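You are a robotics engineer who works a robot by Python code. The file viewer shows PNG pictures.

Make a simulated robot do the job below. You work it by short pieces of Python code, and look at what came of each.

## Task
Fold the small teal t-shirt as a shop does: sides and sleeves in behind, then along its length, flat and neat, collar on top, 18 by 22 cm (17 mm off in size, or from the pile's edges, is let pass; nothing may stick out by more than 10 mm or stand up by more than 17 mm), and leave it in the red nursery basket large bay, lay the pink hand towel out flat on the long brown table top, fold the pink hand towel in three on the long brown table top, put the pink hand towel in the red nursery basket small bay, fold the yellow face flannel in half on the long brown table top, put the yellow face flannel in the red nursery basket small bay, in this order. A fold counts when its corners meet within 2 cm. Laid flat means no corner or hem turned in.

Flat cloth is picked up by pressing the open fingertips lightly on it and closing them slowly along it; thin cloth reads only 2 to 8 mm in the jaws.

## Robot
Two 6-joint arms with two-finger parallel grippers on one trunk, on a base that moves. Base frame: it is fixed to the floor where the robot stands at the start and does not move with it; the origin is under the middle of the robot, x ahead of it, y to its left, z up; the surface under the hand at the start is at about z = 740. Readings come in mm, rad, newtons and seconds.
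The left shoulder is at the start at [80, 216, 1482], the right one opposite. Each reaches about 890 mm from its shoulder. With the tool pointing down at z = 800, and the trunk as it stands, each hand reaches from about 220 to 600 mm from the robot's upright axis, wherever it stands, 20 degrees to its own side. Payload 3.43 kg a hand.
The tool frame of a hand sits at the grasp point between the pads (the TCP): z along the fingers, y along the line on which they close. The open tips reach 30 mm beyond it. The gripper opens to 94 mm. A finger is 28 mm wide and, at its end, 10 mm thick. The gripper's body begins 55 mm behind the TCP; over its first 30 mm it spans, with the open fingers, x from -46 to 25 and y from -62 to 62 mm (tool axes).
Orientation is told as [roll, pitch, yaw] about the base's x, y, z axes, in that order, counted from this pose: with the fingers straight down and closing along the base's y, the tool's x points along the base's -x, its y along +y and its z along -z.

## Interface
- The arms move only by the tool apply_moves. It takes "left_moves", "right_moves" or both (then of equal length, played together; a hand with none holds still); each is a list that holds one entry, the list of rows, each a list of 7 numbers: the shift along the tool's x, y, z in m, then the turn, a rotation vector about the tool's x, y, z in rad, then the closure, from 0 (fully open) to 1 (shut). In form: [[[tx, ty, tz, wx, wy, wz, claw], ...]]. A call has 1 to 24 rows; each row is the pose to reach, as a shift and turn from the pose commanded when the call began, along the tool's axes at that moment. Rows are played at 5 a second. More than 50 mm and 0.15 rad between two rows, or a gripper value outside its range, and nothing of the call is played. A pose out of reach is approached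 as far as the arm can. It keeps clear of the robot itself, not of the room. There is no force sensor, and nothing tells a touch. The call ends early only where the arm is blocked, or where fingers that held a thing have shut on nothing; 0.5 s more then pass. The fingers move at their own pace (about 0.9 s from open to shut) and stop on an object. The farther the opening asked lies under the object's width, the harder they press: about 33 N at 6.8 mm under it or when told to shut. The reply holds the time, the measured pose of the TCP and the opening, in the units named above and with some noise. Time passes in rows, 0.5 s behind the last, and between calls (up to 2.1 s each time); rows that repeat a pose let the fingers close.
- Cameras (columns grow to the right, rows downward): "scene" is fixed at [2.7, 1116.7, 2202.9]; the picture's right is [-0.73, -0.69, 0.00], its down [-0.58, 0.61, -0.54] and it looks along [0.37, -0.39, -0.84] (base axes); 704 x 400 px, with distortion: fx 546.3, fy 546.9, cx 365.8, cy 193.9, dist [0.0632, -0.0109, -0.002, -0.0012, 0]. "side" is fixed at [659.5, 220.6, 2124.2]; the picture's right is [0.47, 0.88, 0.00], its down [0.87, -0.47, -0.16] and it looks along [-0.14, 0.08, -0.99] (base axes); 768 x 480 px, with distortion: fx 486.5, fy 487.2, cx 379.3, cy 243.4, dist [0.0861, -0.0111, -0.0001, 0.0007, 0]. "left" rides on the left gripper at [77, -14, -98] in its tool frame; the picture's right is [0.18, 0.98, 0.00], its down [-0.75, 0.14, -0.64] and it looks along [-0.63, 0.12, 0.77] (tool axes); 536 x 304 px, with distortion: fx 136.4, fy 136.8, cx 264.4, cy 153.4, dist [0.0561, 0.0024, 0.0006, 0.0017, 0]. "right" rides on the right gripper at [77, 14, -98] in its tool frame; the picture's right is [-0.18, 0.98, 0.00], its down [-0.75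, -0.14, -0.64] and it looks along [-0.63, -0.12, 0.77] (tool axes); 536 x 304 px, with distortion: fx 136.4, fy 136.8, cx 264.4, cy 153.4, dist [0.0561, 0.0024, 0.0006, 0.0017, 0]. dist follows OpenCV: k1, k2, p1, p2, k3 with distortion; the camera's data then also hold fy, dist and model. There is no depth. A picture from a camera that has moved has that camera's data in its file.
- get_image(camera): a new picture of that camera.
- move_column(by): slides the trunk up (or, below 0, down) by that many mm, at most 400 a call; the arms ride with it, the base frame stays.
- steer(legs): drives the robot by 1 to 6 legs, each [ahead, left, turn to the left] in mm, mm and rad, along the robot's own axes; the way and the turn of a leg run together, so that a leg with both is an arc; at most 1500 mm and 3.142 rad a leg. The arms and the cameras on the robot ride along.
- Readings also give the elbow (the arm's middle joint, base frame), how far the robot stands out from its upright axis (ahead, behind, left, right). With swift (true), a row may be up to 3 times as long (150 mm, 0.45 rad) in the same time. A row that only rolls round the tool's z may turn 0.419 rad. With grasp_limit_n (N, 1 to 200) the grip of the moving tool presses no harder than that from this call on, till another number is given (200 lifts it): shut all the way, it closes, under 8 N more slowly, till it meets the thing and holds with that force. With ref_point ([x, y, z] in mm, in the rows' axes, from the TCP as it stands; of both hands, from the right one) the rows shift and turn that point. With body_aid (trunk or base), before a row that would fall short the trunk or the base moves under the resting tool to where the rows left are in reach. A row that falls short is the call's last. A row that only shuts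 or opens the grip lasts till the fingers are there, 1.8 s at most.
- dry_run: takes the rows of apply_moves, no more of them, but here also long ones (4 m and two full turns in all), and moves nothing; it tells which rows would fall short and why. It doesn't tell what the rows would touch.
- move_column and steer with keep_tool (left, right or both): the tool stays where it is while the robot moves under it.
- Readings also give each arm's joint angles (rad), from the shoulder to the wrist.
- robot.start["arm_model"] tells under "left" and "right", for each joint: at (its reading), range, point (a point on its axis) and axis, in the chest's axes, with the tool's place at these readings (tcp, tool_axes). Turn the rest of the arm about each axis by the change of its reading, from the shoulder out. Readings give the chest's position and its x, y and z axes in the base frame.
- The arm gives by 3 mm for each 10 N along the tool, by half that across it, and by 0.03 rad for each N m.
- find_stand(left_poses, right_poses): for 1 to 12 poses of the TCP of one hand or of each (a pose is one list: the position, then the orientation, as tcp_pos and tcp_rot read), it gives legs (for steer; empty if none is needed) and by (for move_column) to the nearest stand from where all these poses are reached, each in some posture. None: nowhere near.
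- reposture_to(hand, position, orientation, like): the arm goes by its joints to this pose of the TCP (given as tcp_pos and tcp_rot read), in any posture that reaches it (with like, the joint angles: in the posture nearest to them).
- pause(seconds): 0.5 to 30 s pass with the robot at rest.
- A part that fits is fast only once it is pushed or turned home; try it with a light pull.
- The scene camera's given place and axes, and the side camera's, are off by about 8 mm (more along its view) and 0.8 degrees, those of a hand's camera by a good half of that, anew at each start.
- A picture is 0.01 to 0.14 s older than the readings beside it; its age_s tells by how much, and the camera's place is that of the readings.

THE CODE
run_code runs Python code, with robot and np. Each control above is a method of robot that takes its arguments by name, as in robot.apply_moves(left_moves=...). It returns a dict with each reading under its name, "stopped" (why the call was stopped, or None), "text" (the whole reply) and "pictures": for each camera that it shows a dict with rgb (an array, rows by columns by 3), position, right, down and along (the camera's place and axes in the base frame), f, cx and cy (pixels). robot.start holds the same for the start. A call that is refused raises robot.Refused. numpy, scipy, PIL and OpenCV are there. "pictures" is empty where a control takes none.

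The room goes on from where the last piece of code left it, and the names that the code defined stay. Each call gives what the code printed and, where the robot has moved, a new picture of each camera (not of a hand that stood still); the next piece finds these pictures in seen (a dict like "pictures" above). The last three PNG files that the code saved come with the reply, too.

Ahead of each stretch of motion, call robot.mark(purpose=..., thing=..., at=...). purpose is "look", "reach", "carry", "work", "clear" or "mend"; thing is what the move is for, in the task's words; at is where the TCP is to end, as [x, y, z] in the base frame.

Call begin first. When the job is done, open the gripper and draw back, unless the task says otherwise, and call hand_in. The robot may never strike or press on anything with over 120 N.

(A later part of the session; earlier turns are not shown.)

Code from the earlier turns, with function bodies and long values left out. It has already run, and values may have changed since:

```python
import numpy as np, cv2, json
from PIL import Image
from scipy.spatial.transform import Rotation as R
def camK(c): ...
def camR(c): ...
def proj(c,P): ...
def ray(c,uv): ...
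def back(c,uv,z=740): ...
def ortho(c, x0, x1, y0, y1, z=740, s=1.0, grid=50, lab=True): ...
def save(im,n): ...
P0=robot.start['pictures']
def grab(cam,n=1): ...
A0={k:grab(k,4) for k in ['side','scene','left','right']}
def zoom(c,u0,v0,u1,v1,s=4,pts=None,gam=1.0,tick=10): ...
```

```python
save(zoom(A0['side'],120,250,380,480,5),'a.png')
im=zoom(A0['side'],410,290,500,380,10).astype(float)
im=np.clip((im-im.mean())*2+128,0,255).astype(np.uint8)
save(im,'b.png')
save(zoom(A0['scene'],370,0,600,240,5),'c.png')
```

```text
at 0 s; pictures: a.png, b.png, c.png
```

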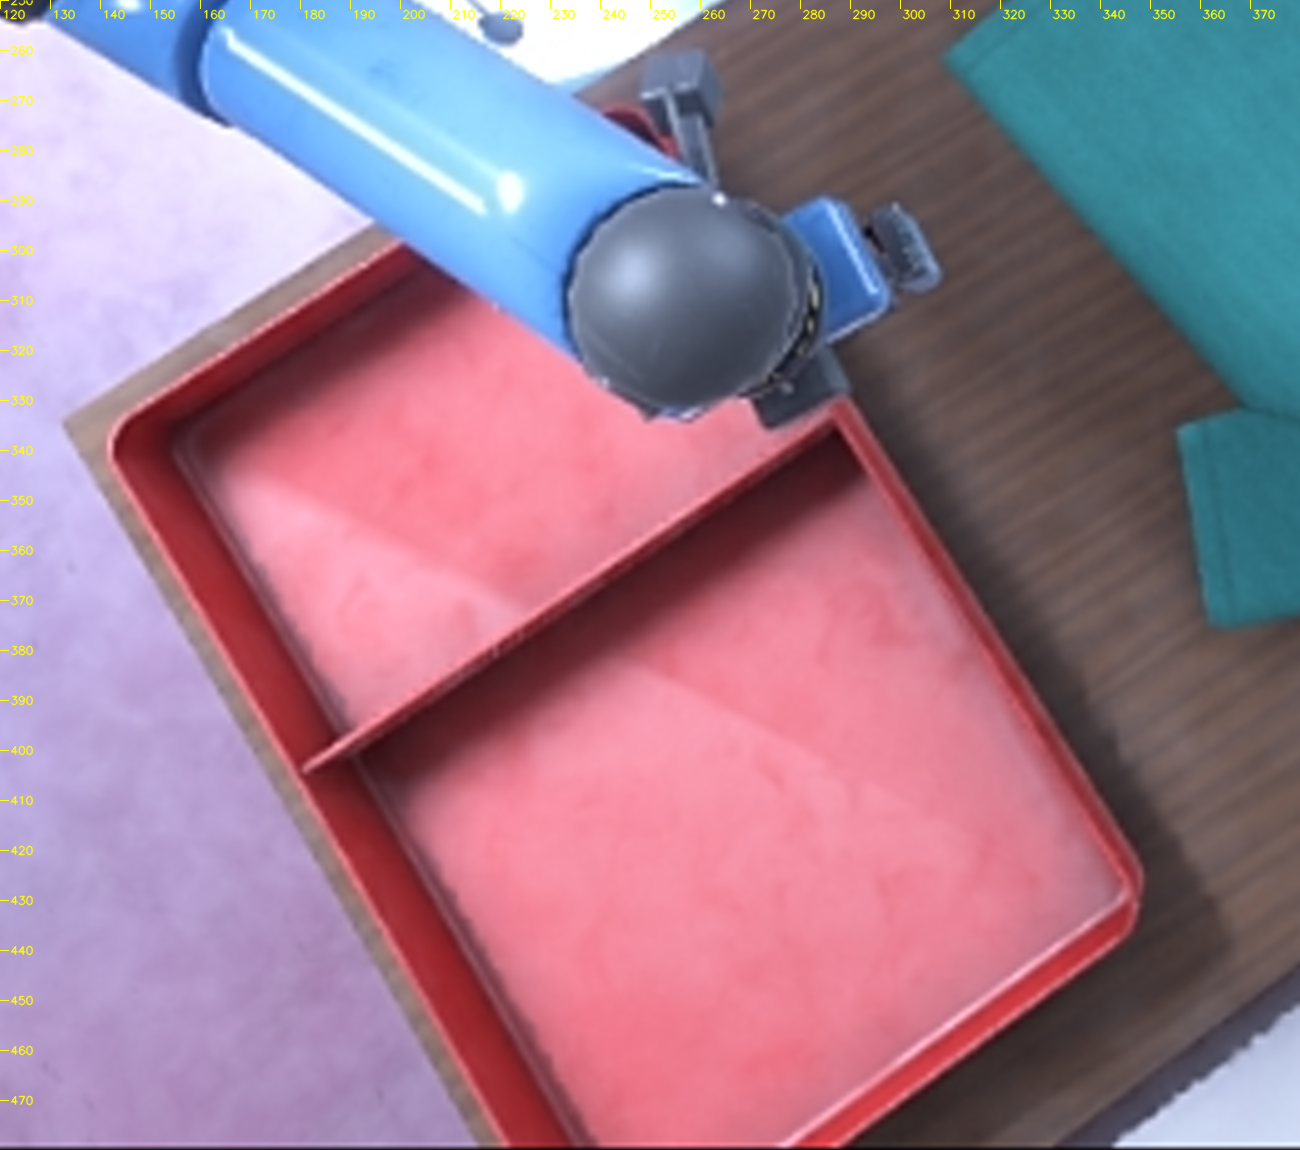

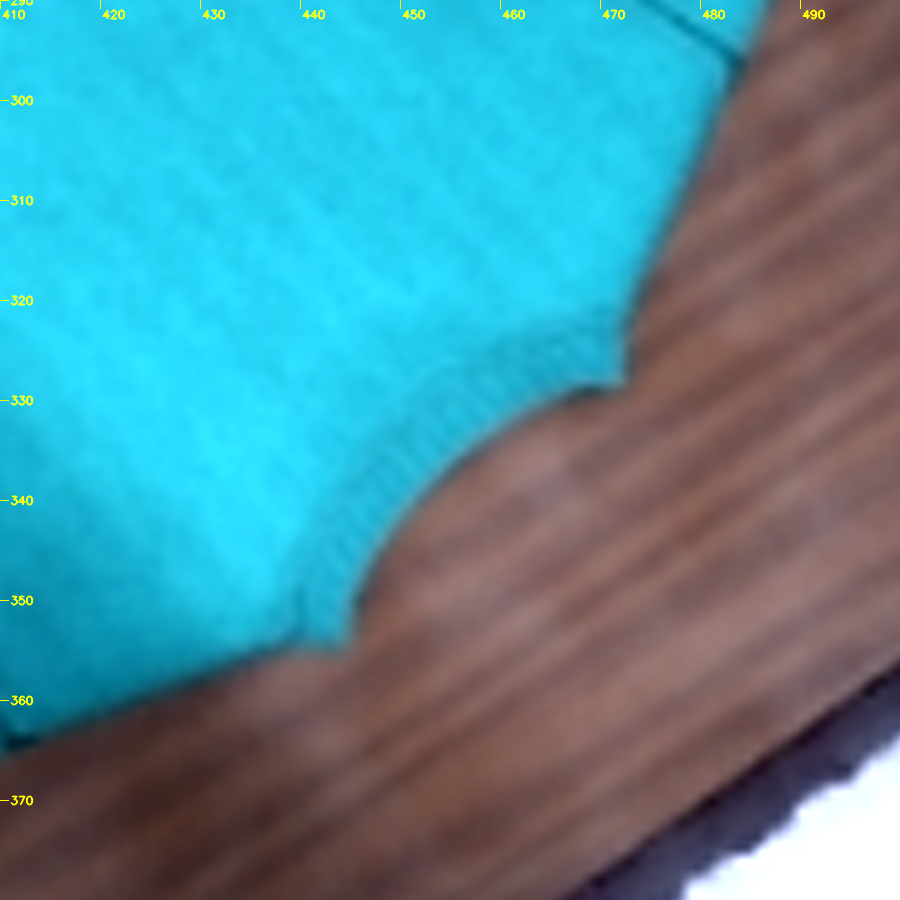

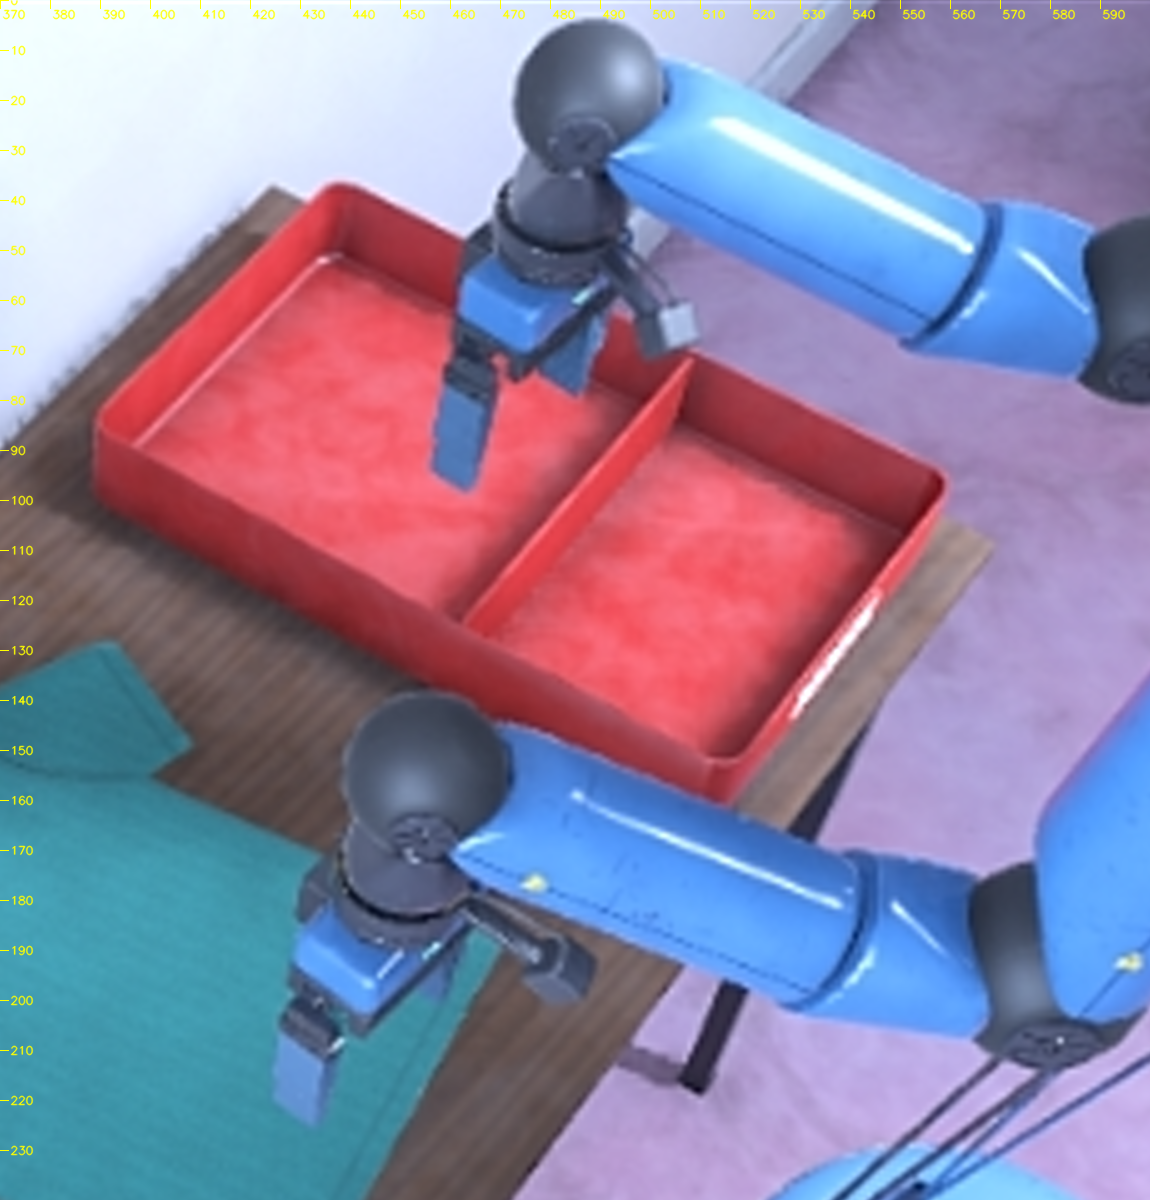

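```python
from scipy.optimize import least_squares
obs={'side':dict(hemL=(393.75,187.5),hemR=(308.5,261.5),pitL=(455.75,252.5),slLi=(460.25,239.5),slLo=(497.25,250),shL=(484.5,296.5),coL=(472.5,328.3),coR=(445,354.8),shR=(412,364.5),slRo=(361.75,375.75),slRi=(355.25,336),pitR=(368.75,331.5),
  fNR=(437.25,147.25),fNL=(506.25,103.5),fFL=(555.25,171.5),fFR=(485.5,216.75),tNL=(564.6,54.6),tFL=(697.4,219),tNR=(132.4,335),tw=(653.8,235.2),wL=(384.75,142.75),wR=(256.6,309.4),es=(285.75,204.25),dR=(180.6,404.2),dL=(287.6,332.4)),
 'scene':dict(hemL=(427.7,268.9),pitL=(350,230.9),slLi=(348.6,242.3),slLo=(312,243.7),shL=(313.4,204.9),coL=(317.7,179.1),coR=(334.9,157.1),shR=(358.6,143.7),slRo=(392.9,127.7),slRi=(408.9,149.1),pitR=(400.6,155.4),
  fFR=(332.3,268),fNR=(401.1,320.3),fNL=(344.3,395.1),fFL=(272.6,334.3),tFL=(117.2,333.3),tNR=(569,108.6),tFR=(424.4,37),tw=(164.5,300),wL=(455.2,153.6),wR=(487.8,19),es=(521.1,307.4),dR=(508.4,71.4),dL=(463,125)),
 'left':dict(hemR=(145,82.3),hemL=(290.7,75.3),pitL=(286,160.7),slLi=(297.3,157.3),shL=(277.7,186.7),coL=(257.7,193.3),coR=(234.3,194.3),fNR=(377.7,64.3),fNL=(505.3,70.7),fFL=(402.3,161.7),tFL=(402.7,214)),
 'right':dict(slRi=(306.7,109),slRo=(296.7,138),coL=(399,130),shL=(439.3,106),pitL=(482.3,41.7),slLi=(521,18.3),slLo=(533,52),dR=(146.7,126.3),dL=(250.7,96.7))}
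def adj(c,p,hand=False):
    # p: shift in camera axes (3), turn in camera axes (3)
    Rm=camR(c); d=dict(c)
    d['position']=np.array(c['position'],float)+p[:3]@Rm
    Rn=R.from_rotvec(p[3:]).as_matrix().T@Rm
    d['right'],d['down'],d['along']=Rn
    return d
names=sorted({n for o in obs.values() for n in o}); cams=['side','scene','left','right']
X0={}
for n in names:
    k=[k for k in cams if n in obs[k]][0]
    z={'wL':1214,'wR':1280,'es':250,'dR':820,'dL':820}.get(n,740)
    X0[n]=back(A0[k],obs[k][n],z)[0]
def unpack(v): return {k:v[6*i:6*i+6] for i,k in enumerate(cams)},v[24],v[25],{n:v[26+3*i:29+3*i] for i,n in enumerate(names)}
def res(v):
    cp,zt,dw,X=unpack(v); r=[]
    for k in cams:
        c=adj(A0[k],cp[k]); ns=list(obs[k])
        r+=list(((proj(c,np.array([X[n] for n in ns]))-np.array([obs[k][n] for n in ns]))/0.45).ravel())
        f=1 if k in('side','scene') else .55
        r+=list(cp[k]/(f*np.array([6,6,10,.011,.011,.011])))
    r.append((zt-740)/6)
    for n in names:
        if n in('tNL','tFL','tNR','tFR'): r.append((X[n][2]-zt)/.5)
        elif n[0]=='f' or n=='tw': r.append((X[n][2]-zt-2)/1.)
        elif n not in('wL','wR','es','dR','dL'): r.append((X[n][2]-zt-3)/1.)
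    r+=list((X['wL']-np.array([354.9,411.1,1214+dw]))/1.5); r+=list((X['wR']-np.array([536.8,58.4,1280.5+dw]))/1.5); r.append(dw/15)
    r.append((X['dR'][2]-X['dL'][2])/1)
    return np.array(r)
v0=np.r_[np.zeros(24),740,0,np.concatenate([X0[n] for n in names])]
s=least_squares(res,v0,loss='soft_l1',x_scale='jac')
cp,zt,dw,X=unpack(s.x); np.set_printoptions(precision=3,suppress=True,linewidth=150)
cov=np.linalg.inv(s.jac.T@s.jac); sd=np.sqrt(np.diag(cov))
print('zt',zt,sd[24],'dw',dw,'rms',np.sqrt(np.mean(s.fun**2)))
for k in cams: print(k,cp[k][:3],np.degrees(cp[k][3:]))
for i,n in enumerate(names): print(n,X[n].round(1),sd[26+3*i:29+3*i].round(1),[ (k,(proj(adj(A0[k],cp[k]),X[n])-obs[k][n]).round(1).tolist()) for k in cams if n in obs[k]])
```

```text
zt 747.1922263156274 4.41876819790387 dw 5.960620839654559 rms 0.6997620206983602
side [-1.665  1.125 -9.616] [ 0.763  0.801 -0.048]
scene [ 7.403  3.212 -6.709] [0.611 0.752 0.195]
left [ 0.167 -4.571  1.925] [0.221 0.077 0.168]
right [-0.671 -0.829 -1.266] [-0.165 -0.59   0.052]
coL [791.8 464.8 750.7] [3.1 2.6 4.5] [('side', [-0.0, 0.1]), ('scene', [0.0, 0.2]), ('left', [0.3, 0.0]), ('right', [-0.2, -0.1])]
coR [816.9 361.9 750.1] [3.3 2.5 4.5] [('side', [-0.0, -0.3]), ('scene', [-0.4, -0.3]), ('left', [-0.2, -0.2])]
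dL [562.   15.9 821.7] [2.5 2.6 4.7] [('side', [-0.6, 0.3]), ('scene', [-1.2, -0.1]), ('right', [0.2, -0.7])]
dR [ 591.9 -294.1  821.6] [2.8 4.2 4.7] [('side', [0.0, -0.1]), ('scene', [0.1, 0.1]), ('right', [-0.1, 0.3])]
es [ 83.1 148.3 290.8] [4.  4.1 9.2] [('side', [0.3, 0.1]), ('scene', [0.3, -0.0])]
fFL [513.1 908.1 749.8] [3.3 4.  4.5] [('side', [0.2, -0.0]), ('scene', [-0.0, 0.1]), ('left', [-0.3, -0.5])]
fFR [534.  658.6 749.6] [2.9 3.  4.5] [('side', [-0.4, 0.2]), ('scene', [-0.2, 0.4])]
fNL [261.6 889.5 749. ] [3.2 4.  4.5] [('side', [-0.2, 0.1]), ('scene', [-0.5, -0.2]), ('left', [0.1, -0.1])]
fNR [282.2 640.3 749.3] [2.7 2.8 4.5] [('side', [-0.2, -0.1]), ('scene', [0.1, 0.3]), ('left', [-0.1, 0.3])]
hemL [329.2 467.1 749.8] [2.4 2.2 4.5] [('side', [-0.1, -0.3]), ('scene', [-0.1, -0.5]), ('left', [0.1, 0.0])]
hemR [407.7 146.9 750.3] [2.3 2.3 4.5] [('side', [0.1, 0.1]), ('left', [0.0, -0.1])]
pitL [584.  531.2 749.5] [2.5 2.5 4.4] [('side', [-0.1, -0.0]), ('scene', [-0.2, -0.3]), ('left', [-0.2, 0.2]), ('right', [0.1, -0.1])]
pitR [661.3 205.6 750. ] [2.7 2.5 4.5] [('side', [-0.2, -0.3]), ('scene', [-0.3, -0.3])]
shL [731.4 540.1 749.1] [3.1 2.7 4.6] [('side', [0.0, -0.1]), ('scene', [0.7, -0.3]), ('left', [0.3, -0.1]), ('right', [0.3, 1.1])]
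shR [796.6 267.8 750.4] [3.1 2.7 4.5] [('side', [-0.3, 0.1]), ('scene', [-0.4, 0.2])]
slLi [558.7 563.8 751.3] [2.6 2.6 4.4] [('side', [0.9, -0.1]), ('scene', [-0.2, -0.1]), ('left', [-0.0, -0.1]), ('right', [-0.4, -0.6])]
slLo [633.6 640.5 749.9] [3.  2.9 4.5] [('side', [0.1, -0.3]), ('scene', [0.8, 0.1]), ('right', [0.1, 0.6])]
slRi [655.3 167.1 750.3] [2.5 2.3 4.5] [('side', [0.1, 0.0]), ('scene', [0.2, 0.3]), ('right', [-0.1, 0.2])]
slRo [757.8 132.9 750.4] [2.9 2.5 4.5] [('side', [0.0, 0.2]), ('scene', [0.1, 0.1]), ('right', [0.0, -0.2])]
tFL [ 822.4 1184.9  747. ] [4.9 5.8 4.5] [('side', [0.7, -0.7]), ('scene', [0.5, -0.4]), ('left', [-0.0, 0.4])]
tFR [ 974.9 -301.6  747.2] [4.8 5.3 4.4] [('scene', [-0.0, 0.0])]
tNL [ 210.6 1123.8  747.2] [4.3 5.4 4.4] [('side', [-0.0, 0.0])]
tNR [ 360.7 -362.3  747.2] [3.1 4.6 4.4] [('side', [0.0, -0.0]), ('scene', [0.0, -0.0])]
tw [ 806.5 1047.4  749.9] [4.7 5.1 4.6] [('side', [-0.4, 0.6]), ('scene', [-0.2, 0.7])]
wL [ 355.3  410.5 1220.8] [1.3 1.4 3.9] [('side', [0.4, 0.2]), ('scene', [0.7, 0.2])]
wR [ 537.3   59.4 1285.7] [1.4 1.6 3.9] [('side', [-0.0, -0.0]), ('scene', [0.2, -0.1])]
at 0 s; pictures: none, as the robot has not moved
```

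```python
CP=dict(cp)
def cal(c,k): return adj(c,CP[k])
C0={k:cal(A0[k],k) for k in cams}
def tri(*cu):
    A=np.zeros((3,3)); b=np.zeros(3)
    L=[]
    for c,uv in cu:
        d=ray(c,uv)[0]; p=np.array(c['position']); M=np.eye(3)-np.outer(d,d); A+=M; b+=M@p; L.append((M,p))
    x=np.linalg.solve(A,b); return x,[round(float(np.linalg.norm(M@(x-p))),1) for M,p in L]
save(zoom(A0['side'],0,0,340,300,4),'a.png')
save(zoom(A0['scene'],450,0,704,400,3.5),'b.png')
save(ortho(C0['side'],-400,1000,-500,1400,z=747,s=0.7,grid=100),'c.png')
```

```text
at 0 s; pictures: a.png, b.png, c.png
```

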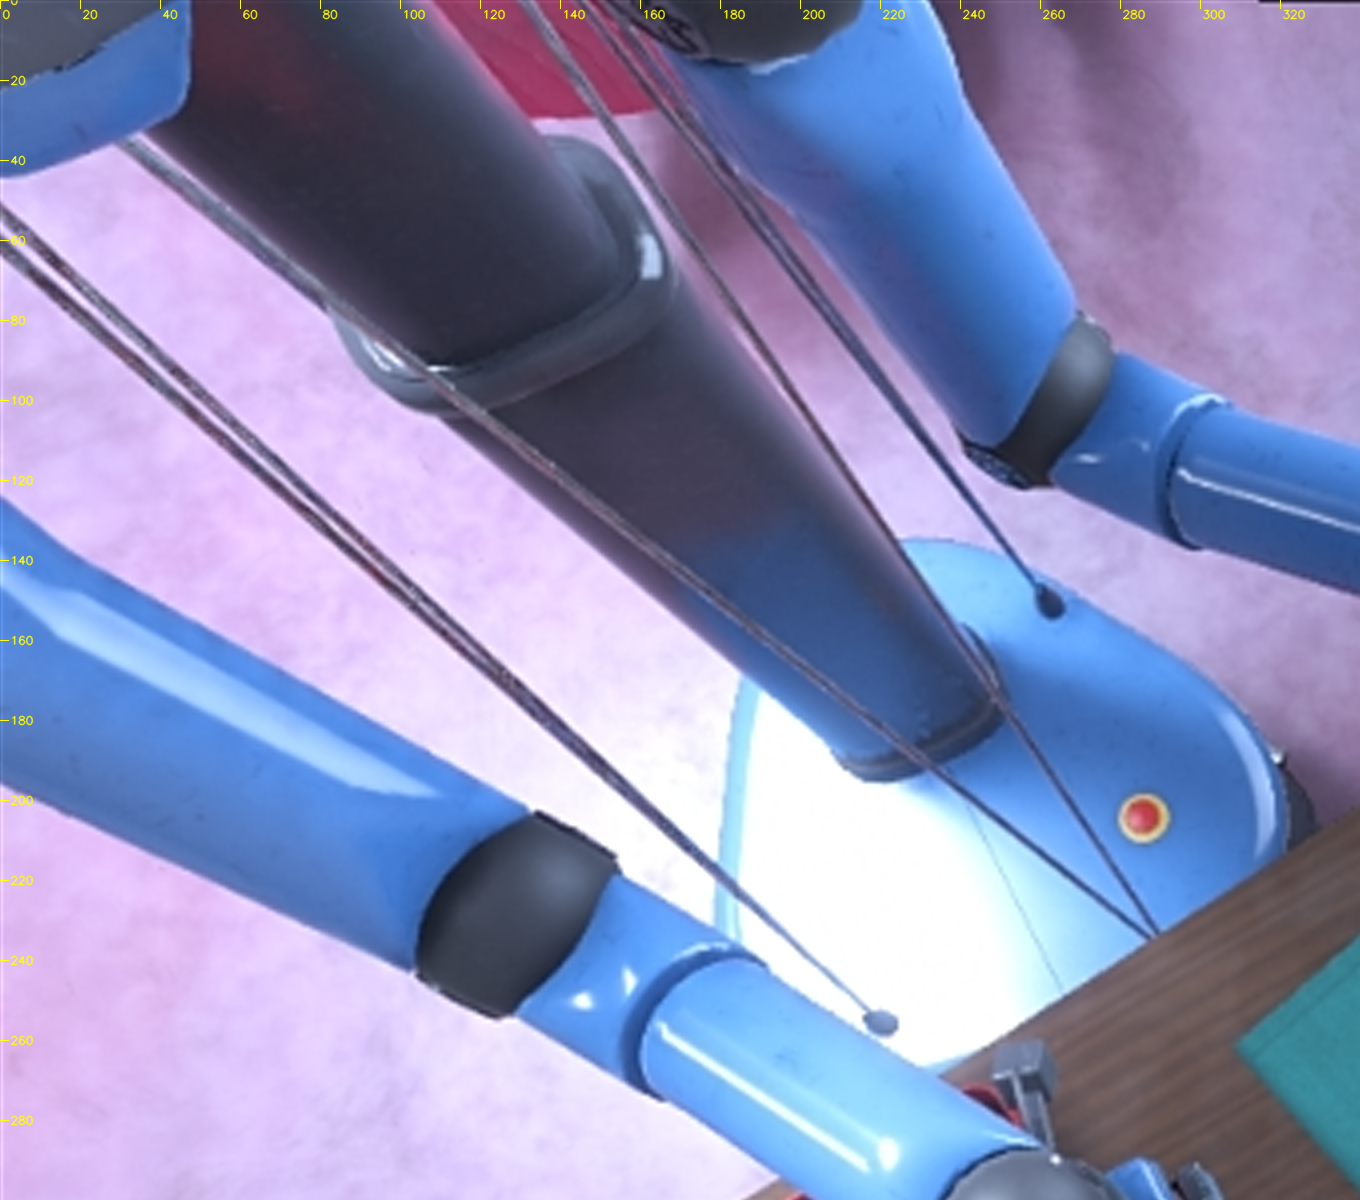

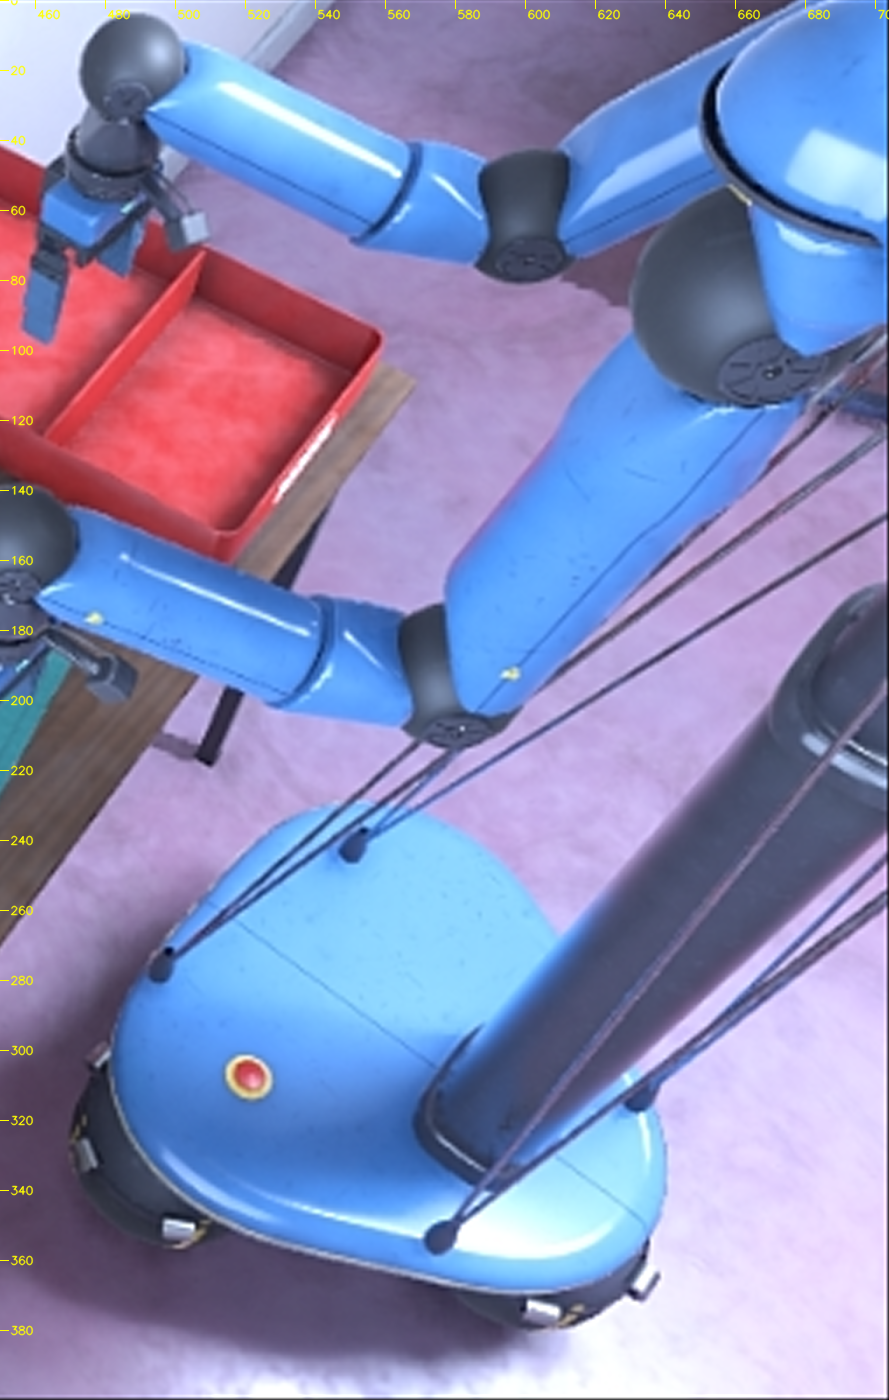

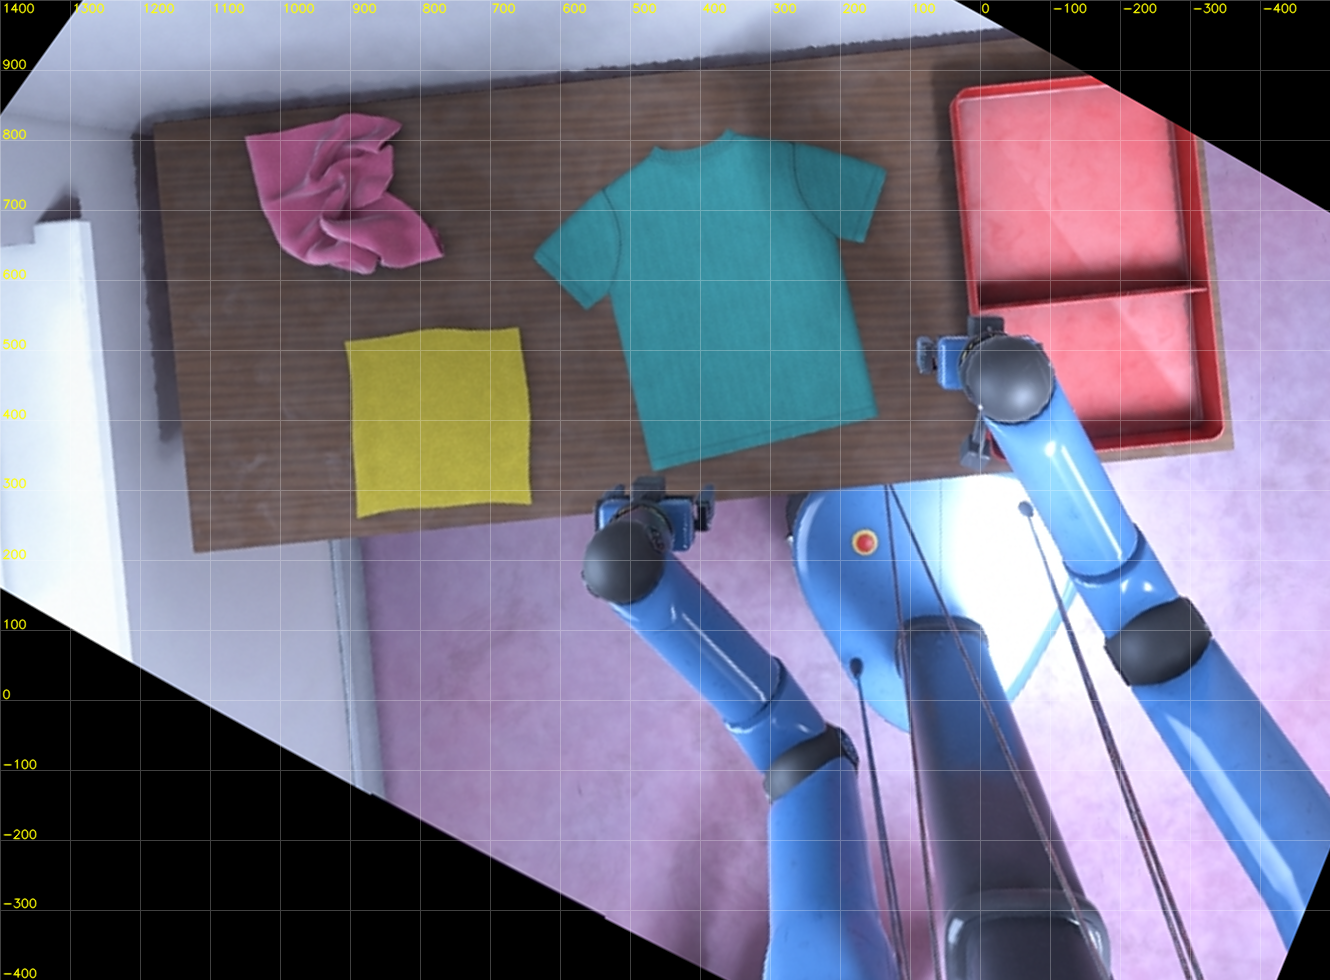

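```python
S,N=C0['side'],C0['scene']
print('anchor right',tri((N,(551,242)),(S,(220,255.5))))
print('anchor leftback',tri((N,(576,353.5)),(S,(262.5,150))))
print('anchor front',back(N,(496,276),290), 'back',back(N,(633,314),290))
print('base outline z250',back(N,[(482,305),(490,272),(520,242),(545,229),(580,238),(605,262),(640,328),(630,358),(600,368),(545,359),(500,338)],250).round())
print('wheel',back(N,[(470,328),(500,357),(610,380),(638,366)],60).round())
print('column front',back(S,[(208,190),(220,195),(247,182),(250,170)],290).round())
print('collar',tri((S,(105,102)),(N,(672,205))))
print('red thing',back(S,[(122,28),(150,29),(165,28)],0).round(),back(S,[(122,28),(150,29),(165,28)],300).round())
print('left skirting',back(S,[(440,10),(470,55),(500,97)],0).round())
print('leg',back(N,[(509,218),(496,212)],0).round(),back(N,[(545,140)],500).round())
print('sill corner',tri((S,(696.5,163)),(N,(116,388))), )
for z in (900,950,1000): print(z,back(S,[(696.5,163),(586,30)],z).round())
print('basket rim z822 scene',back(N,[(388.5,86),(437,36),(559,97),(514,152.5)],822).round())
print('basket rim z822 side',back(S,[(141.5,339),(348,429),(245,271),(180.6,404.2),(287.6,332.4)],822).round())
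print('basket floor side',back(S,[(154.5,340),(345,429),(190,398),(237,479),(277,479)],752).round())
print('basket floor scene',back(N,[(436,51),(505.5,84),(550,108),(397,89)],752).round())
save(ortho(S,300,1000,-420,120,z=822,s=1.5),'a.png')
save(ortho(N,300,1000,-420,120,z=822,s=1.5),'b.png')
save(ortho(C0['right'],300,1000,-420,120,z=822,s=1.5),'c.png')
```

```text
anchor right (array([ 149.677, -155.174,  302.462]), [1.7, 1.7])
anchor leftback (array([-149.639,  166.849,  303.886]), [0.9, 0.9])
anchor front [[224.543 108.094 290.   ]] back [[-223.972 -108.413  290.   ]]
base outline z250 [[ 198.  222.  250.]
 [ 256.   89.  250.]
 [ 246. -103.  250.]
 [ 206. -224.  250.]
 [  80. -285.  250.]
 [ -47. -256.  250.]
 [-272. -102.  250.]
 [-299.   24.  250.]
 [-240.  128.  250.]
 [ -84.  233.  250.]
 [  76.  280.  250.]]
wheel [[ 196.  248.   60.]
 [  40.  262.   60.]
 [-312.   47.   60.]
 [-364.  -75.   60.]]
column front [[-108.  -90.  290.]
 [ -69.  -58.  290.]
 [ -68.   56.  290.]
 [-106.   87.  290.]]
collar (array([-100.75 ,  -68.33 ,  968.514]), [41.2, 41.2])
red thing [[-1102.  -146.     0.]
 [-1043.   -36.     0.]
 [-1018.    26.     0.]] [[-854.  -95.  300.]
 [-803.   -1.  300.]
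 [-782.   53.  300.]]
left skirting [[-509. 1212.    0.]
 [-244. 1226.    0.]
 [   4. 1245.    0.]]
leg [[ 388. -331.    0.]
 [ 452. -317.    0.]] [[ 403. -403.  500.]]
sill corner (array([ 686.952, 1262.599,  766.588]), [4.8, 4.8])
900 [[ 681. 1157.  900.]
 [ 227. 1110.  900.]]
950 [[ 680. 1119.  950.]
 [ 245. 1074.  950.]]
1000 [[ 680. 1081. 1000.]
 [ 262. 1038. 1000.]]
basket rim z822 scene [[ 856.   50.  822.]
 [ 894. -265.  822.]
 [ 395. -309.  822.]
 [ 370.   -6.  822.]]
basket rim z822 side [[ 397. -315.  822.]
 [ 850.   47.  822.]
 [ 363.  -10.  822.]
 [ 592. -294.  822.]
 [ 562.   18.  822.]]
basket floor side [[ 402. -315.  752.]
 [ 856.   30.  752.]
 [ 586. -294.  752.]
 [ 827. -269.  752.]
 [ 877. -180.  752.]]
basket floor scene [[ 889. -267.  752.]
 [ 593. -305.  752.]
 [ 410. -315.  752.]
 [ 867.  -14.  752.]]
at 0 s; pictures: a.png, b.png, c.png
```

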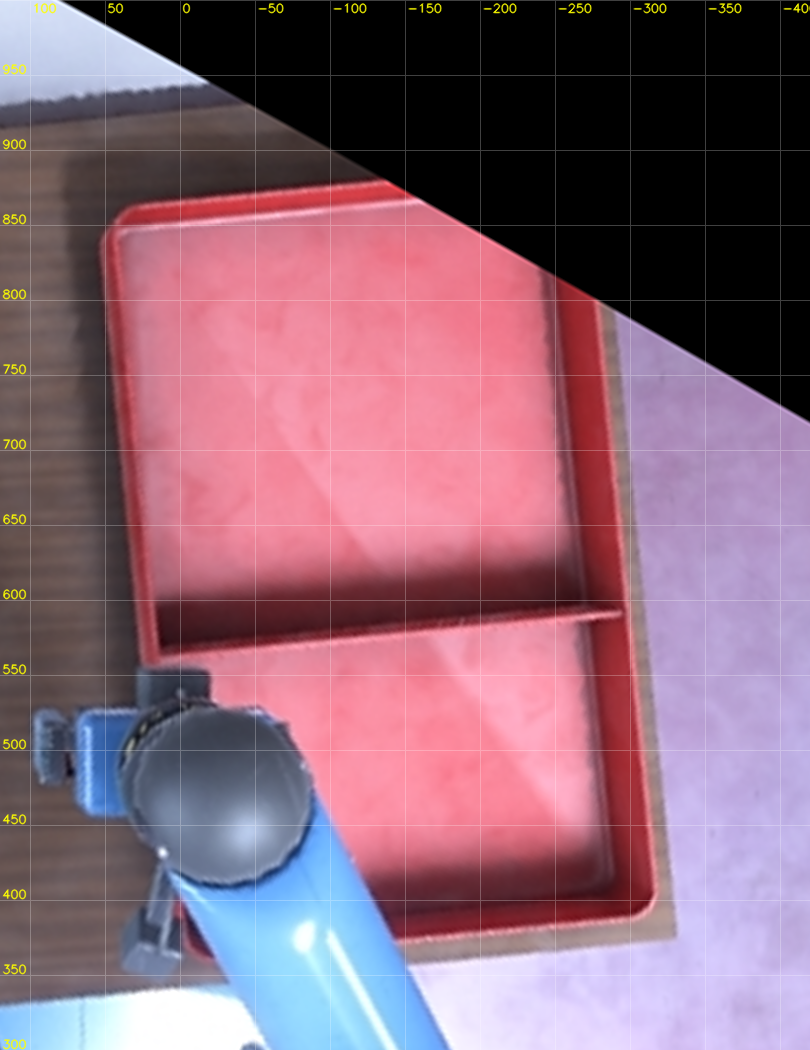

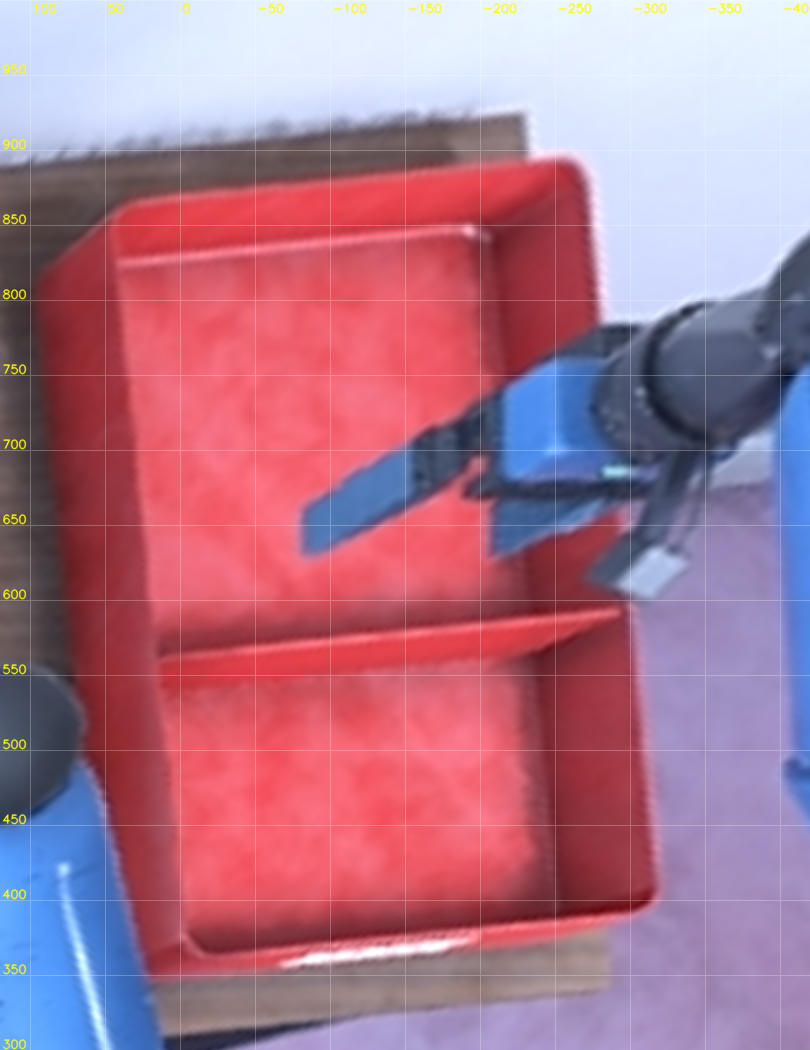

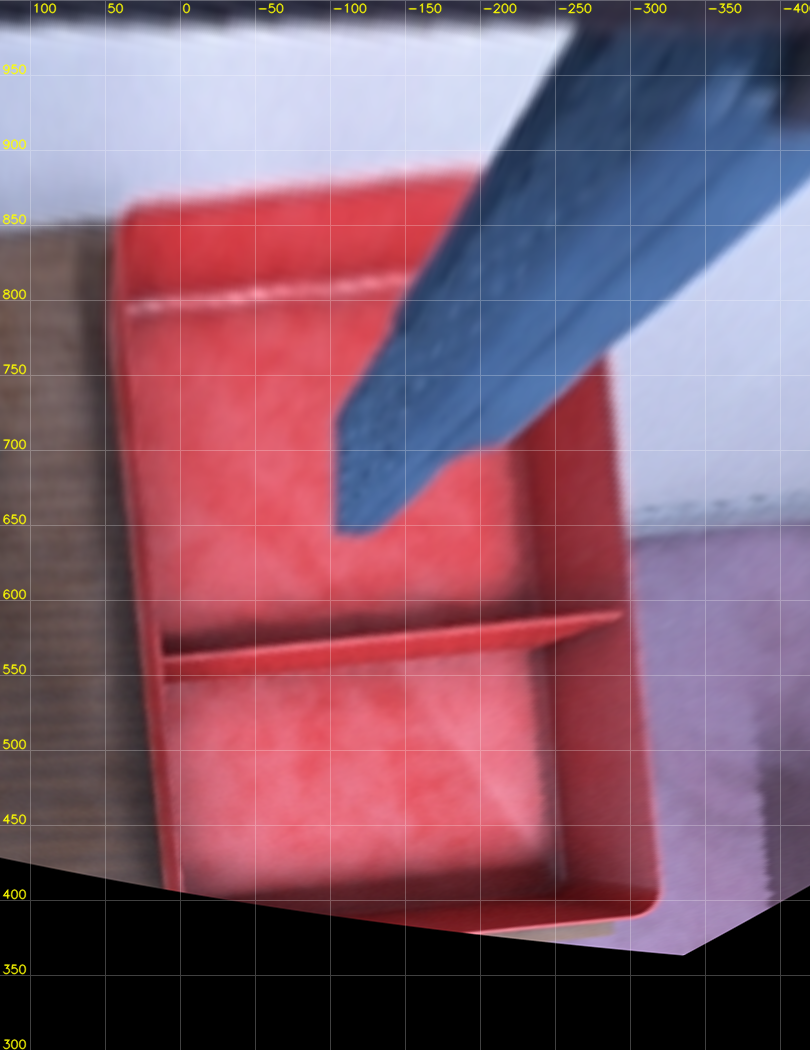

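```python
def line3(c1,a1,b1,c2,a2,b2,zs):
    n1=np.cross(*ray(c1,[a1,b1])); n2=np.cross(*ray(c2,[a2,b2]))
    return np.array([np.linalg.solve([n1,n2,[0,0,1]],[n1@c1['position'],n2@c2['position'],z]) for z in zs]).round()
print(line3(S,(289,234),(132,0),N,(498,273),(579,215),[300,720,1400]))
print(line3(S,(289,234),(30,35),N,(498,273),(569,212),[300,720,1400]))
rad=np.radians
def Rz(a): return R.from_rotvec([0,0,a]).as_matrix()
def Ry(a): return R.from_rotvec([0,a,0]).as_matrix()
def Rx(a): return R.from_rotvec([a,0,0]).as_matrix()
def Rv(ax,a): ax=np.asarray(ax,float); return R.from_rotvec(ax/np.linalg.norm(ax)*a).as_matrix()
R0=np.diag([-1.,1,-1])
def rpy2R(r): return R.from_euler('xyz',r).as_matrix()@R0
def R2rpy(M): return R.from_matrix(M@R0).as_euler('xyz')
L1,L2,LT=364.3,319.7,205.
def ik(hand,p,M,stand):
    # stand: x,y,heading,shoulder z. returns q(6), margin(rad), points
    sg=1 if hand=='left' else -1
    x,y,h,zs=stand; B=Rz(h); Sh=np.array([x,y,zs])+B@np.array([79.7,sg*215.6,0])
    W=p-LT*M[:,2]; d=W-Sh; r=np.hypot(d[0],d[1]); yaw=np.arctan2(d[1],d[0]); D=np.linalg.norm(d)
    ext=L1+L2-D
    Dc=min(D,L1+L2-.01)
    al=np.arccos(np.clip((L1**2+Dc**2-L2**2)/(2*L1*Dc),-1,1)); be=np.arccos(np.clip((L2**2+Dc**2-L1**2)/(2*L2*Dc),-1,1))
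    th=np.arctan2(r,-d[2]); a1=th-al; a2=th+be
    q1=a1-0.1018; q3=a2+0.1158-q1
    E=Sh+L1*np.array([np.sin(a1)*np.cos(yaw),np.sin(a1)*np.sin(yaw),-np.cos(a1)])
    F=Rz(yaw)@Ry(-(q1+q3)); Wm=F.T@M@R0   # = Rz(q4) Ry(-q5) Rz(q6), q5<0
    b=np.arccos(np.clip(Wm[2,2],-1,1)); q4=np.arctan2(Wm[1,2],Wm[0,2]); q6=np.arctan2(Wm[2,1],-Wm[2,0])
    q0=(yaw-h+np.pi)%(2*np.pi)-np.pi
    q=np.array([sg*q0,q1,q3,sg*q4,-b,sg*q6])
    mg=min(1.8675-abs(q0),q1+1.15,2.16-q1,2.5656-q3,2.86-abs(q4),2.007-b,3.0-abs(q6),b-0.15,(ext-8)/150)
    return q,mg,dict(S=Sh,E=E,W=W,p=p,M=M,ext=ext)
def spheres(d):
    o=[]
    for t in np.linspace(0,1,7): o.append(np.r_[d['S']*(1-t)+d['E']*t,62-14*t])
    for t in np.linspace(0,1,9)[1:]: o.append(np.r_[d['E']*(1-t)+d['W']*t,48])
    for l,r in [((0,0,-160),45),((0,0,-125),47),((-45,0,-115),28),((-10,35,-78),38),((-10,-35,-78),38),((80,0,-100),34),((50,0,-125),22),((0,0,-30),28),((0,0,10),24)]:
        o.append(np.r_[d['p']+d['M']@np.array(l,float),r])
    return np.array(o)
def clear(d1,d2):
    a,b=spheres(d1),spheres(d2)
    return (np.linalg.norm(a[:,None,:3]-b[None,:,:3],axis=2)-a[:,None,3]-b[None,:,3]).min()
st=robot.start
for h in('left','right'): print(ik(h,np.array(st[h+'_tcp_pos']),rpy2R(st[h+'_tcp_rot']),(0,0,0,1482.1))[:2],st[h+'_joint angles'])
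TH=rad(5.77)
def ab(p): p=np.asarray(p,float); return np.stack([p[...,0]*np.cos(TH)+p[...,1]*np.sin(TH),-p[...,0]*np.sin(TH)+p[...,1]*np.cos(TH)],-1)
def xy(a,b): return np.array([a*np.cos(TH)-b*np.sin(TH),a*np.sin(TH)+b*np.cos(TH)])
ZT=744.
O=(X['hemL']+X['hemR'])[:2]/2; cc=(X['coL']+X['coR'])[:2]/2; SH=np.arctan2(*(cc-O)[::-1]); print(O,np.degrees(SH))
def uvw(u,v,z=0): return np.r_[O+Rz(SH)[:2,:2]@np.array([u,v]),ZT+z]
def touv(p): return (np.asarray(p)[...,:2]-O)@Rz(SH)[:2,:2]
for n in names:
    if n[:2] in('he','pi','sl','sh','co'): print(n,touv(X[n]).round(1))
```

```text
[[ 227.  110.  300.]
 [ 132.  115.  720.]
 [ -23.  123. 1400.]]
[[ 228.  121.  300.]
 [ 142.   61.  720.]
 [   3.  -36. 1400.]]
(array([ 0.618, -0.013,  1.999,  0.002, -1.987, -0.615]), np.float64(0.019670885479681877)) [0.618, -0.014, 0.0, 2.002, 0.002, -1.988, -0.616]
(array([-0.54 ,  0.562,  1.392, -0.   , -1.95 ,  0.54 ]), np.float64(0.05662378775988053)) [-0.541, 0.562, 0.0, 1.395, 0.0, -1.953, 0.539]
[368.455 307.012] 13.714054449439935
coL [448.7  53. ]
coR [448.6 -53. ]
hemL [ -0.2 164.8]
hemR [   0.2 -164.8]
pitL [262.6 166.7]
pitR [ 260.5 -168. ]
shL [407.8 140.4]
shR [ 406.7 -139.6]
slLi [245.7 204.4]
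slLo [336.6 261.1]
slRi [ 245.5 -203.9]
slRo [ 337.  -261.4]
at 0 s; pictures: none, as the robot has not moved
```

```python
def tool(yaw,tilt=0,roll=0):
    # tilt>0: wrist leans to the camera side (tool +x); yaw 0: camera towards -x
    return Rz(yaw)@Ry(-tilt)@Rx(roll)@R0
def tcp_from(pt,M,loc): return np.asarray(pt,float)-M@np.asarray(loc,float)
C1=np.array([14.,0,30]); C2=np.array([-14.,0,30]); TIP=np.array([0,0,30.])
def side_path(s,u,vg,vc,t0=rad(25),t1=rad(55),zend=24,k=.85,n=12,short=4):
    r=vg-vc; out=[]
    for f in np.linspace(0,1,n+1):
        ph=np.pi*f
        v=vc+r*np.cos(ph)+short*f*f
        z=k*r*np.sin(ph)*(1-0.15*f)+zend*f**2
        M=tool(SH-s*np.pi/2,t0-(t0+t1)*f)
        out.append((tcp_from(uvw(u,s*v,z),M,C1),M))
    return out
def stand_ok(a,b,h):
    p=xy(a,b); B=Rz(h)[:2,:2]
    cords=np.array([[132,115],[142,61],[95,-140],[120,-90],[-90,150]])
    return 322.5-ab(p+cords@B.T)[:,0].max()
def evalstand(paths,stand):
    mg=9;cl=999
    for (pl,Ml),(pr,Mr) in zip(paths['left'],paths['right']):
        ql,ml,dl=ik('left',pl,Ml,stand); qr,mr,dr=ik('right',pr,Mr,stand)
        mg=min(mg,ml,mr); cl=min(cl,clear(dl,dr))
    return mg,cl
def sidepaths(s,n=6):
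    near=side_path(s,45,150,92,n=n); far=side_path(s,322,235,92,n=n)
    return {'left':near,'right':far} if s<0 else {'left':far,'right':near}
for s_ in(-1,1):
    P=sidepaths(s_); out=[]
    for a in(60,100,140):
        for b in range(-100,700,50):
            for hd in range(-50,70,10):
                if stand_ok(a,b,rad(hd))<20: continue
                for zs in(1250,1320,1390):
                    stand=(*xy(a,b),rad(hd),zs)
                    if min(ik(h,*P[h][i],stand)[1] for h in P for i in(0,3,6))<0.05: continue
                    mg,cl=evalstand(P,stand); out.append((round(min(mg*300,cl),1),round(mg,2),round(cl),a,b,hd,zs))
    out.sort(reverse=True); print(s_,len(out)); [print(o) for o in out[:14]]
```

```text
-1 0
1 0
at 0 s; pictures: none, as the robot has not moved
```

```python
for s_,stand in((-1,(*xy(140,100),rad(25),1300)),(1,(*xy(140,400),rad(-10),1300))):
    P=sidepaths(s_); print('side',s_,stand_ok(140,100,stand[2]))
    for i in range(7):
        ql,ml,dl=ik('left',*P['left'][i],stand); qr,mr,dr=ik('right',*P['right'][i],stand)
        print(ql.round(2),round(ml,2),round(dl['ext']),'|',qr.round(2),round(mr,2),round(dr['ext']),round(clear(dl,dr)))
```

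```text
side -1 39.55301757054059
[-1.06  0.23  1.48 -0.31 -2.03  2.34] -0.02 130 | [ 0.19  0.35  1.3   0.44 -1.64 -1.52] 0.36 98 -7
[-0.95  0.12  1.74 -0.16 -2.    2.27] 0.01 189 | [ 0.04  0.39  1.48  0.21 -1.83 -1.35] 0.18 131 23
[-0.8   0.01  1.95  0.03 -1.94  2.18] 0.07 238 | [-0.17  0.5   1.45 -0.03 -1.96 -1.22] 0.05 125 25
[-0.58 -0.1   2.05  0.25 -1.84  2.03] 0.16 266 | [-0.37  0.67  1.16 -0.24 -1.97 -1.08] 0.04 75 39
[-0.32 -0.17  2.04  0.5  -1.77  1.82] 0.24 262 | [-0.53  1.09  0.23 -0.36 -1.66 -0.81] -0.1 -6 109
[-0.11 -0.19  1.91  0.74 -1.74  1.6 ] 0.26 229 | [-0.63  1.04  0.23 -0.48 -1.82 -0.73] -0.68 -94 104
[ 0.03 -0.16  1.71  0.94 -1.74  1.42] 0.26 180 | [-0.68  0.96  0.23 -0.6  -1.95 -0.7 ] -1.18 -169 93
side 1 24.21413834458167
[ 0.39  0.12  1.62  0.44 -1.72 -1.48] 0.29 161 | [-1.21  0.18  1.54 -0.34 -2.02  2.26] -0.02 144 -3
[ 0.21  0.18  1.79  0.21 -1.91 -1.29] 0.09 199 | [-1.1   0.08  1.79 -0.17 -2.    2.19] 0.01 200 24
[-0.03  0.3   1.76 -0.03 -2.07 -1.14] -0.06 191 | [-0.92 -0.02  1.97  0.03 -1.94  2.09] 0.07 246 16
[-0.25  0.48  1.49 -0.24 -2.12 -1.02] -0.12 134 | [-0.69 -0.11  2.06  0.26 -1.87  1.93] 0.14 268 26
[-0.41  0.73  0.94 -0.37 -2.02 -0.85] -0.01 44 | [-0.43 -0.15  2.02  0.51 -1.82  1.73] 0.18 258 67
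[-0.51  1.01  0.23 -0.43 -1.83 -0.63] -0.39 -50 | [-0.22 -0.15  1.88  0.74 -1.82  1.53] 0.19 221 121
[-0.55  0.94  0.23 -0.53 -1.98 -0.6 ] -0.91 -129 | [-0.09 -0.12  1.66  0.93 -1.82  1.36] 0.19 170 112
at 0 s; pictures: none, as the robot has not moved
```

```python
from scipy.optimize import differential_evolution as DE
def best_stand(P,brange=(-50,750),hr=(-60,70),zr=(1180,1480),seed=0,it=25):
    def cost(v):
        a,b,hd,zs=v; stand=(*xy(a,b),rad(hd),zs)
        mg,cl=evalstand(P,stand)
        return -min(mg*300,cl,(stand_ok(a,b,rad(hd))-20)*3+20)
    r=DE(cost,[(40,175),brange,hr,zr],seed=seed,maxiter=it,popsize=8,tol=0.01,polish=False)
    a,b,hd,zs=r.x
    return round(-r.fun,1),r.x.round(),np.round(evalstand(P,(*xy(a,b),rad(hd),zs)),2)
import time; t=time.time()
for s_ in(-1,):
  for swap in(0,1):
    for f0,f1 in((25,55),(25,25),(0,25)):
        near=side_path(s_,45,150,92,n=4); far=side_path(s_,322,235,92,t0=rad(f0),t1=rad(f1),n=4,k=.75)
        P={'left':near,'right':far} if (s_<0)!=bool(swap) else {'left':far,'right':near}
        print(s_,swap,f0,f1,best_stand(P),round(time.time()-t))
```

```text
-1 0 25 55 (np.float64(-66.9), array([ 161.,  266.,   31., 1280.]), array([ -0.15, -66.86])) 4
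-1 0 25 25 (np.float64(-27.2), array([ 149.,   93.,   61., 1401.]), array([ -0.08, -27.22])) 7
-1 0 0 25 (np.float64(-39.5), array([ 148.,    8.,   58., 1282.]), array([ -0.13, -36.5 ])) 9
-1 1 25 55 (np.float64(-27.6), array([ 158.,  481.,  -59., 1243.]), array([ -0.09, -24.59])) 11
-1 1 25 25 (np.float64(-34.8), array([ 158.,  429.,  -60., 1333.]), array([ -0.12, -29.37])) 13
-1 1 0 25 (np.float64(14.9), array([ 141.,  531.,  -57., 1277.]), array([ 0.05, 14.91])) 15
at 0 s; pictures: none, as the robot has not moved
```

```python
def side_path2(s,u,vg,vc,tilt,lean,yaw0=0,yaw1=0,zend=14,k=.8,n=12,short=2,tilt1=None):
    r=vg-vc; out=[]
    if tilt1 is None: tilt1=tilt
    for f in np.linspace(0,1,n+1):
        ph=np.pi*f
        v=vc+r*np.cos(ph)+short*f*f
        z=k*r*np.sin(ph)*(1-0.15*f)+zend*f**2
        M=Rz(SH)@Rx(s*lean*f)@tool(yaw0+(yaw1-yaw0)*f,tilt+(tilt1-tilt)*f)
        out.append((tcp_from(uvw(u,s*v,z),M,C1),M))
    return out
t=time.time()
for s_ in(-1,1):
  for swap in(0,):
    for tf,tn,lf,ln in((30,20,0,0),(30,20,20,30),(30,20,35,35),(20,10,20,30)):
        near=side_path2(s_,20,147,92,rad(tn),rad(ln),n=4); far=side_path2(s_,315,228,92,rad(tf),rad(lf),n=4)
        P={'left':near,'right':far} if (s_<0)!=bool(swap) else {'left':far,'right':near}
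        print(s_,swap,(tf,tn,lf,ln),best_stand(P),round(time.time()-t))
```

```text
-1 0 (30, 20, 0, 0) (np.float64(61.9), array([ 119.,  -45.,   60., 1355.]), array([ 0.21, 61.91])) 3
-1 0 (30, 20, 20, 30) (np.float64(56.1), array([ 118.,  -36.,   69., 1325.]), array([ 0.2 , 56.11])) 5
-1 0 (30, 20, 35, 35) (np.float64(36.0), array([ 129.,   -4.,   69., 1312.]), array([ 0.12, 36.11])) 7
-1 0 (20, 10, 20, 30) (np.float64(51.5), array([ 123.,  -36.,   69., 1306.]), array([ 0.18, 51.54])) 9
1 0 (30, 20, 0, 0) (np.float64(86.8), array([ 112.,  570.,  -59., 1432.]), array([ 0.3 , 86.79])) 11
1 0 (30, 20, 20, 30) (np.float64(87.9), array([ 115.,  584.,  -60., 1342.]), array([ 0.3 , 87.88])) 13
1 0 (30, 20, 35, 35) (np.float64(58.9), array([ 122.,  541.,  -59., 1327.]), array([ 0.2 , 60.11])) 15
1 0 (20, 10, 20, 30) (np.float64(68.6), array([ 115.,  567.,  -59., 1358.]), array([ 0.23, 69.09])) 18
at 0 s; pictures: none, as the robot has not moved
```

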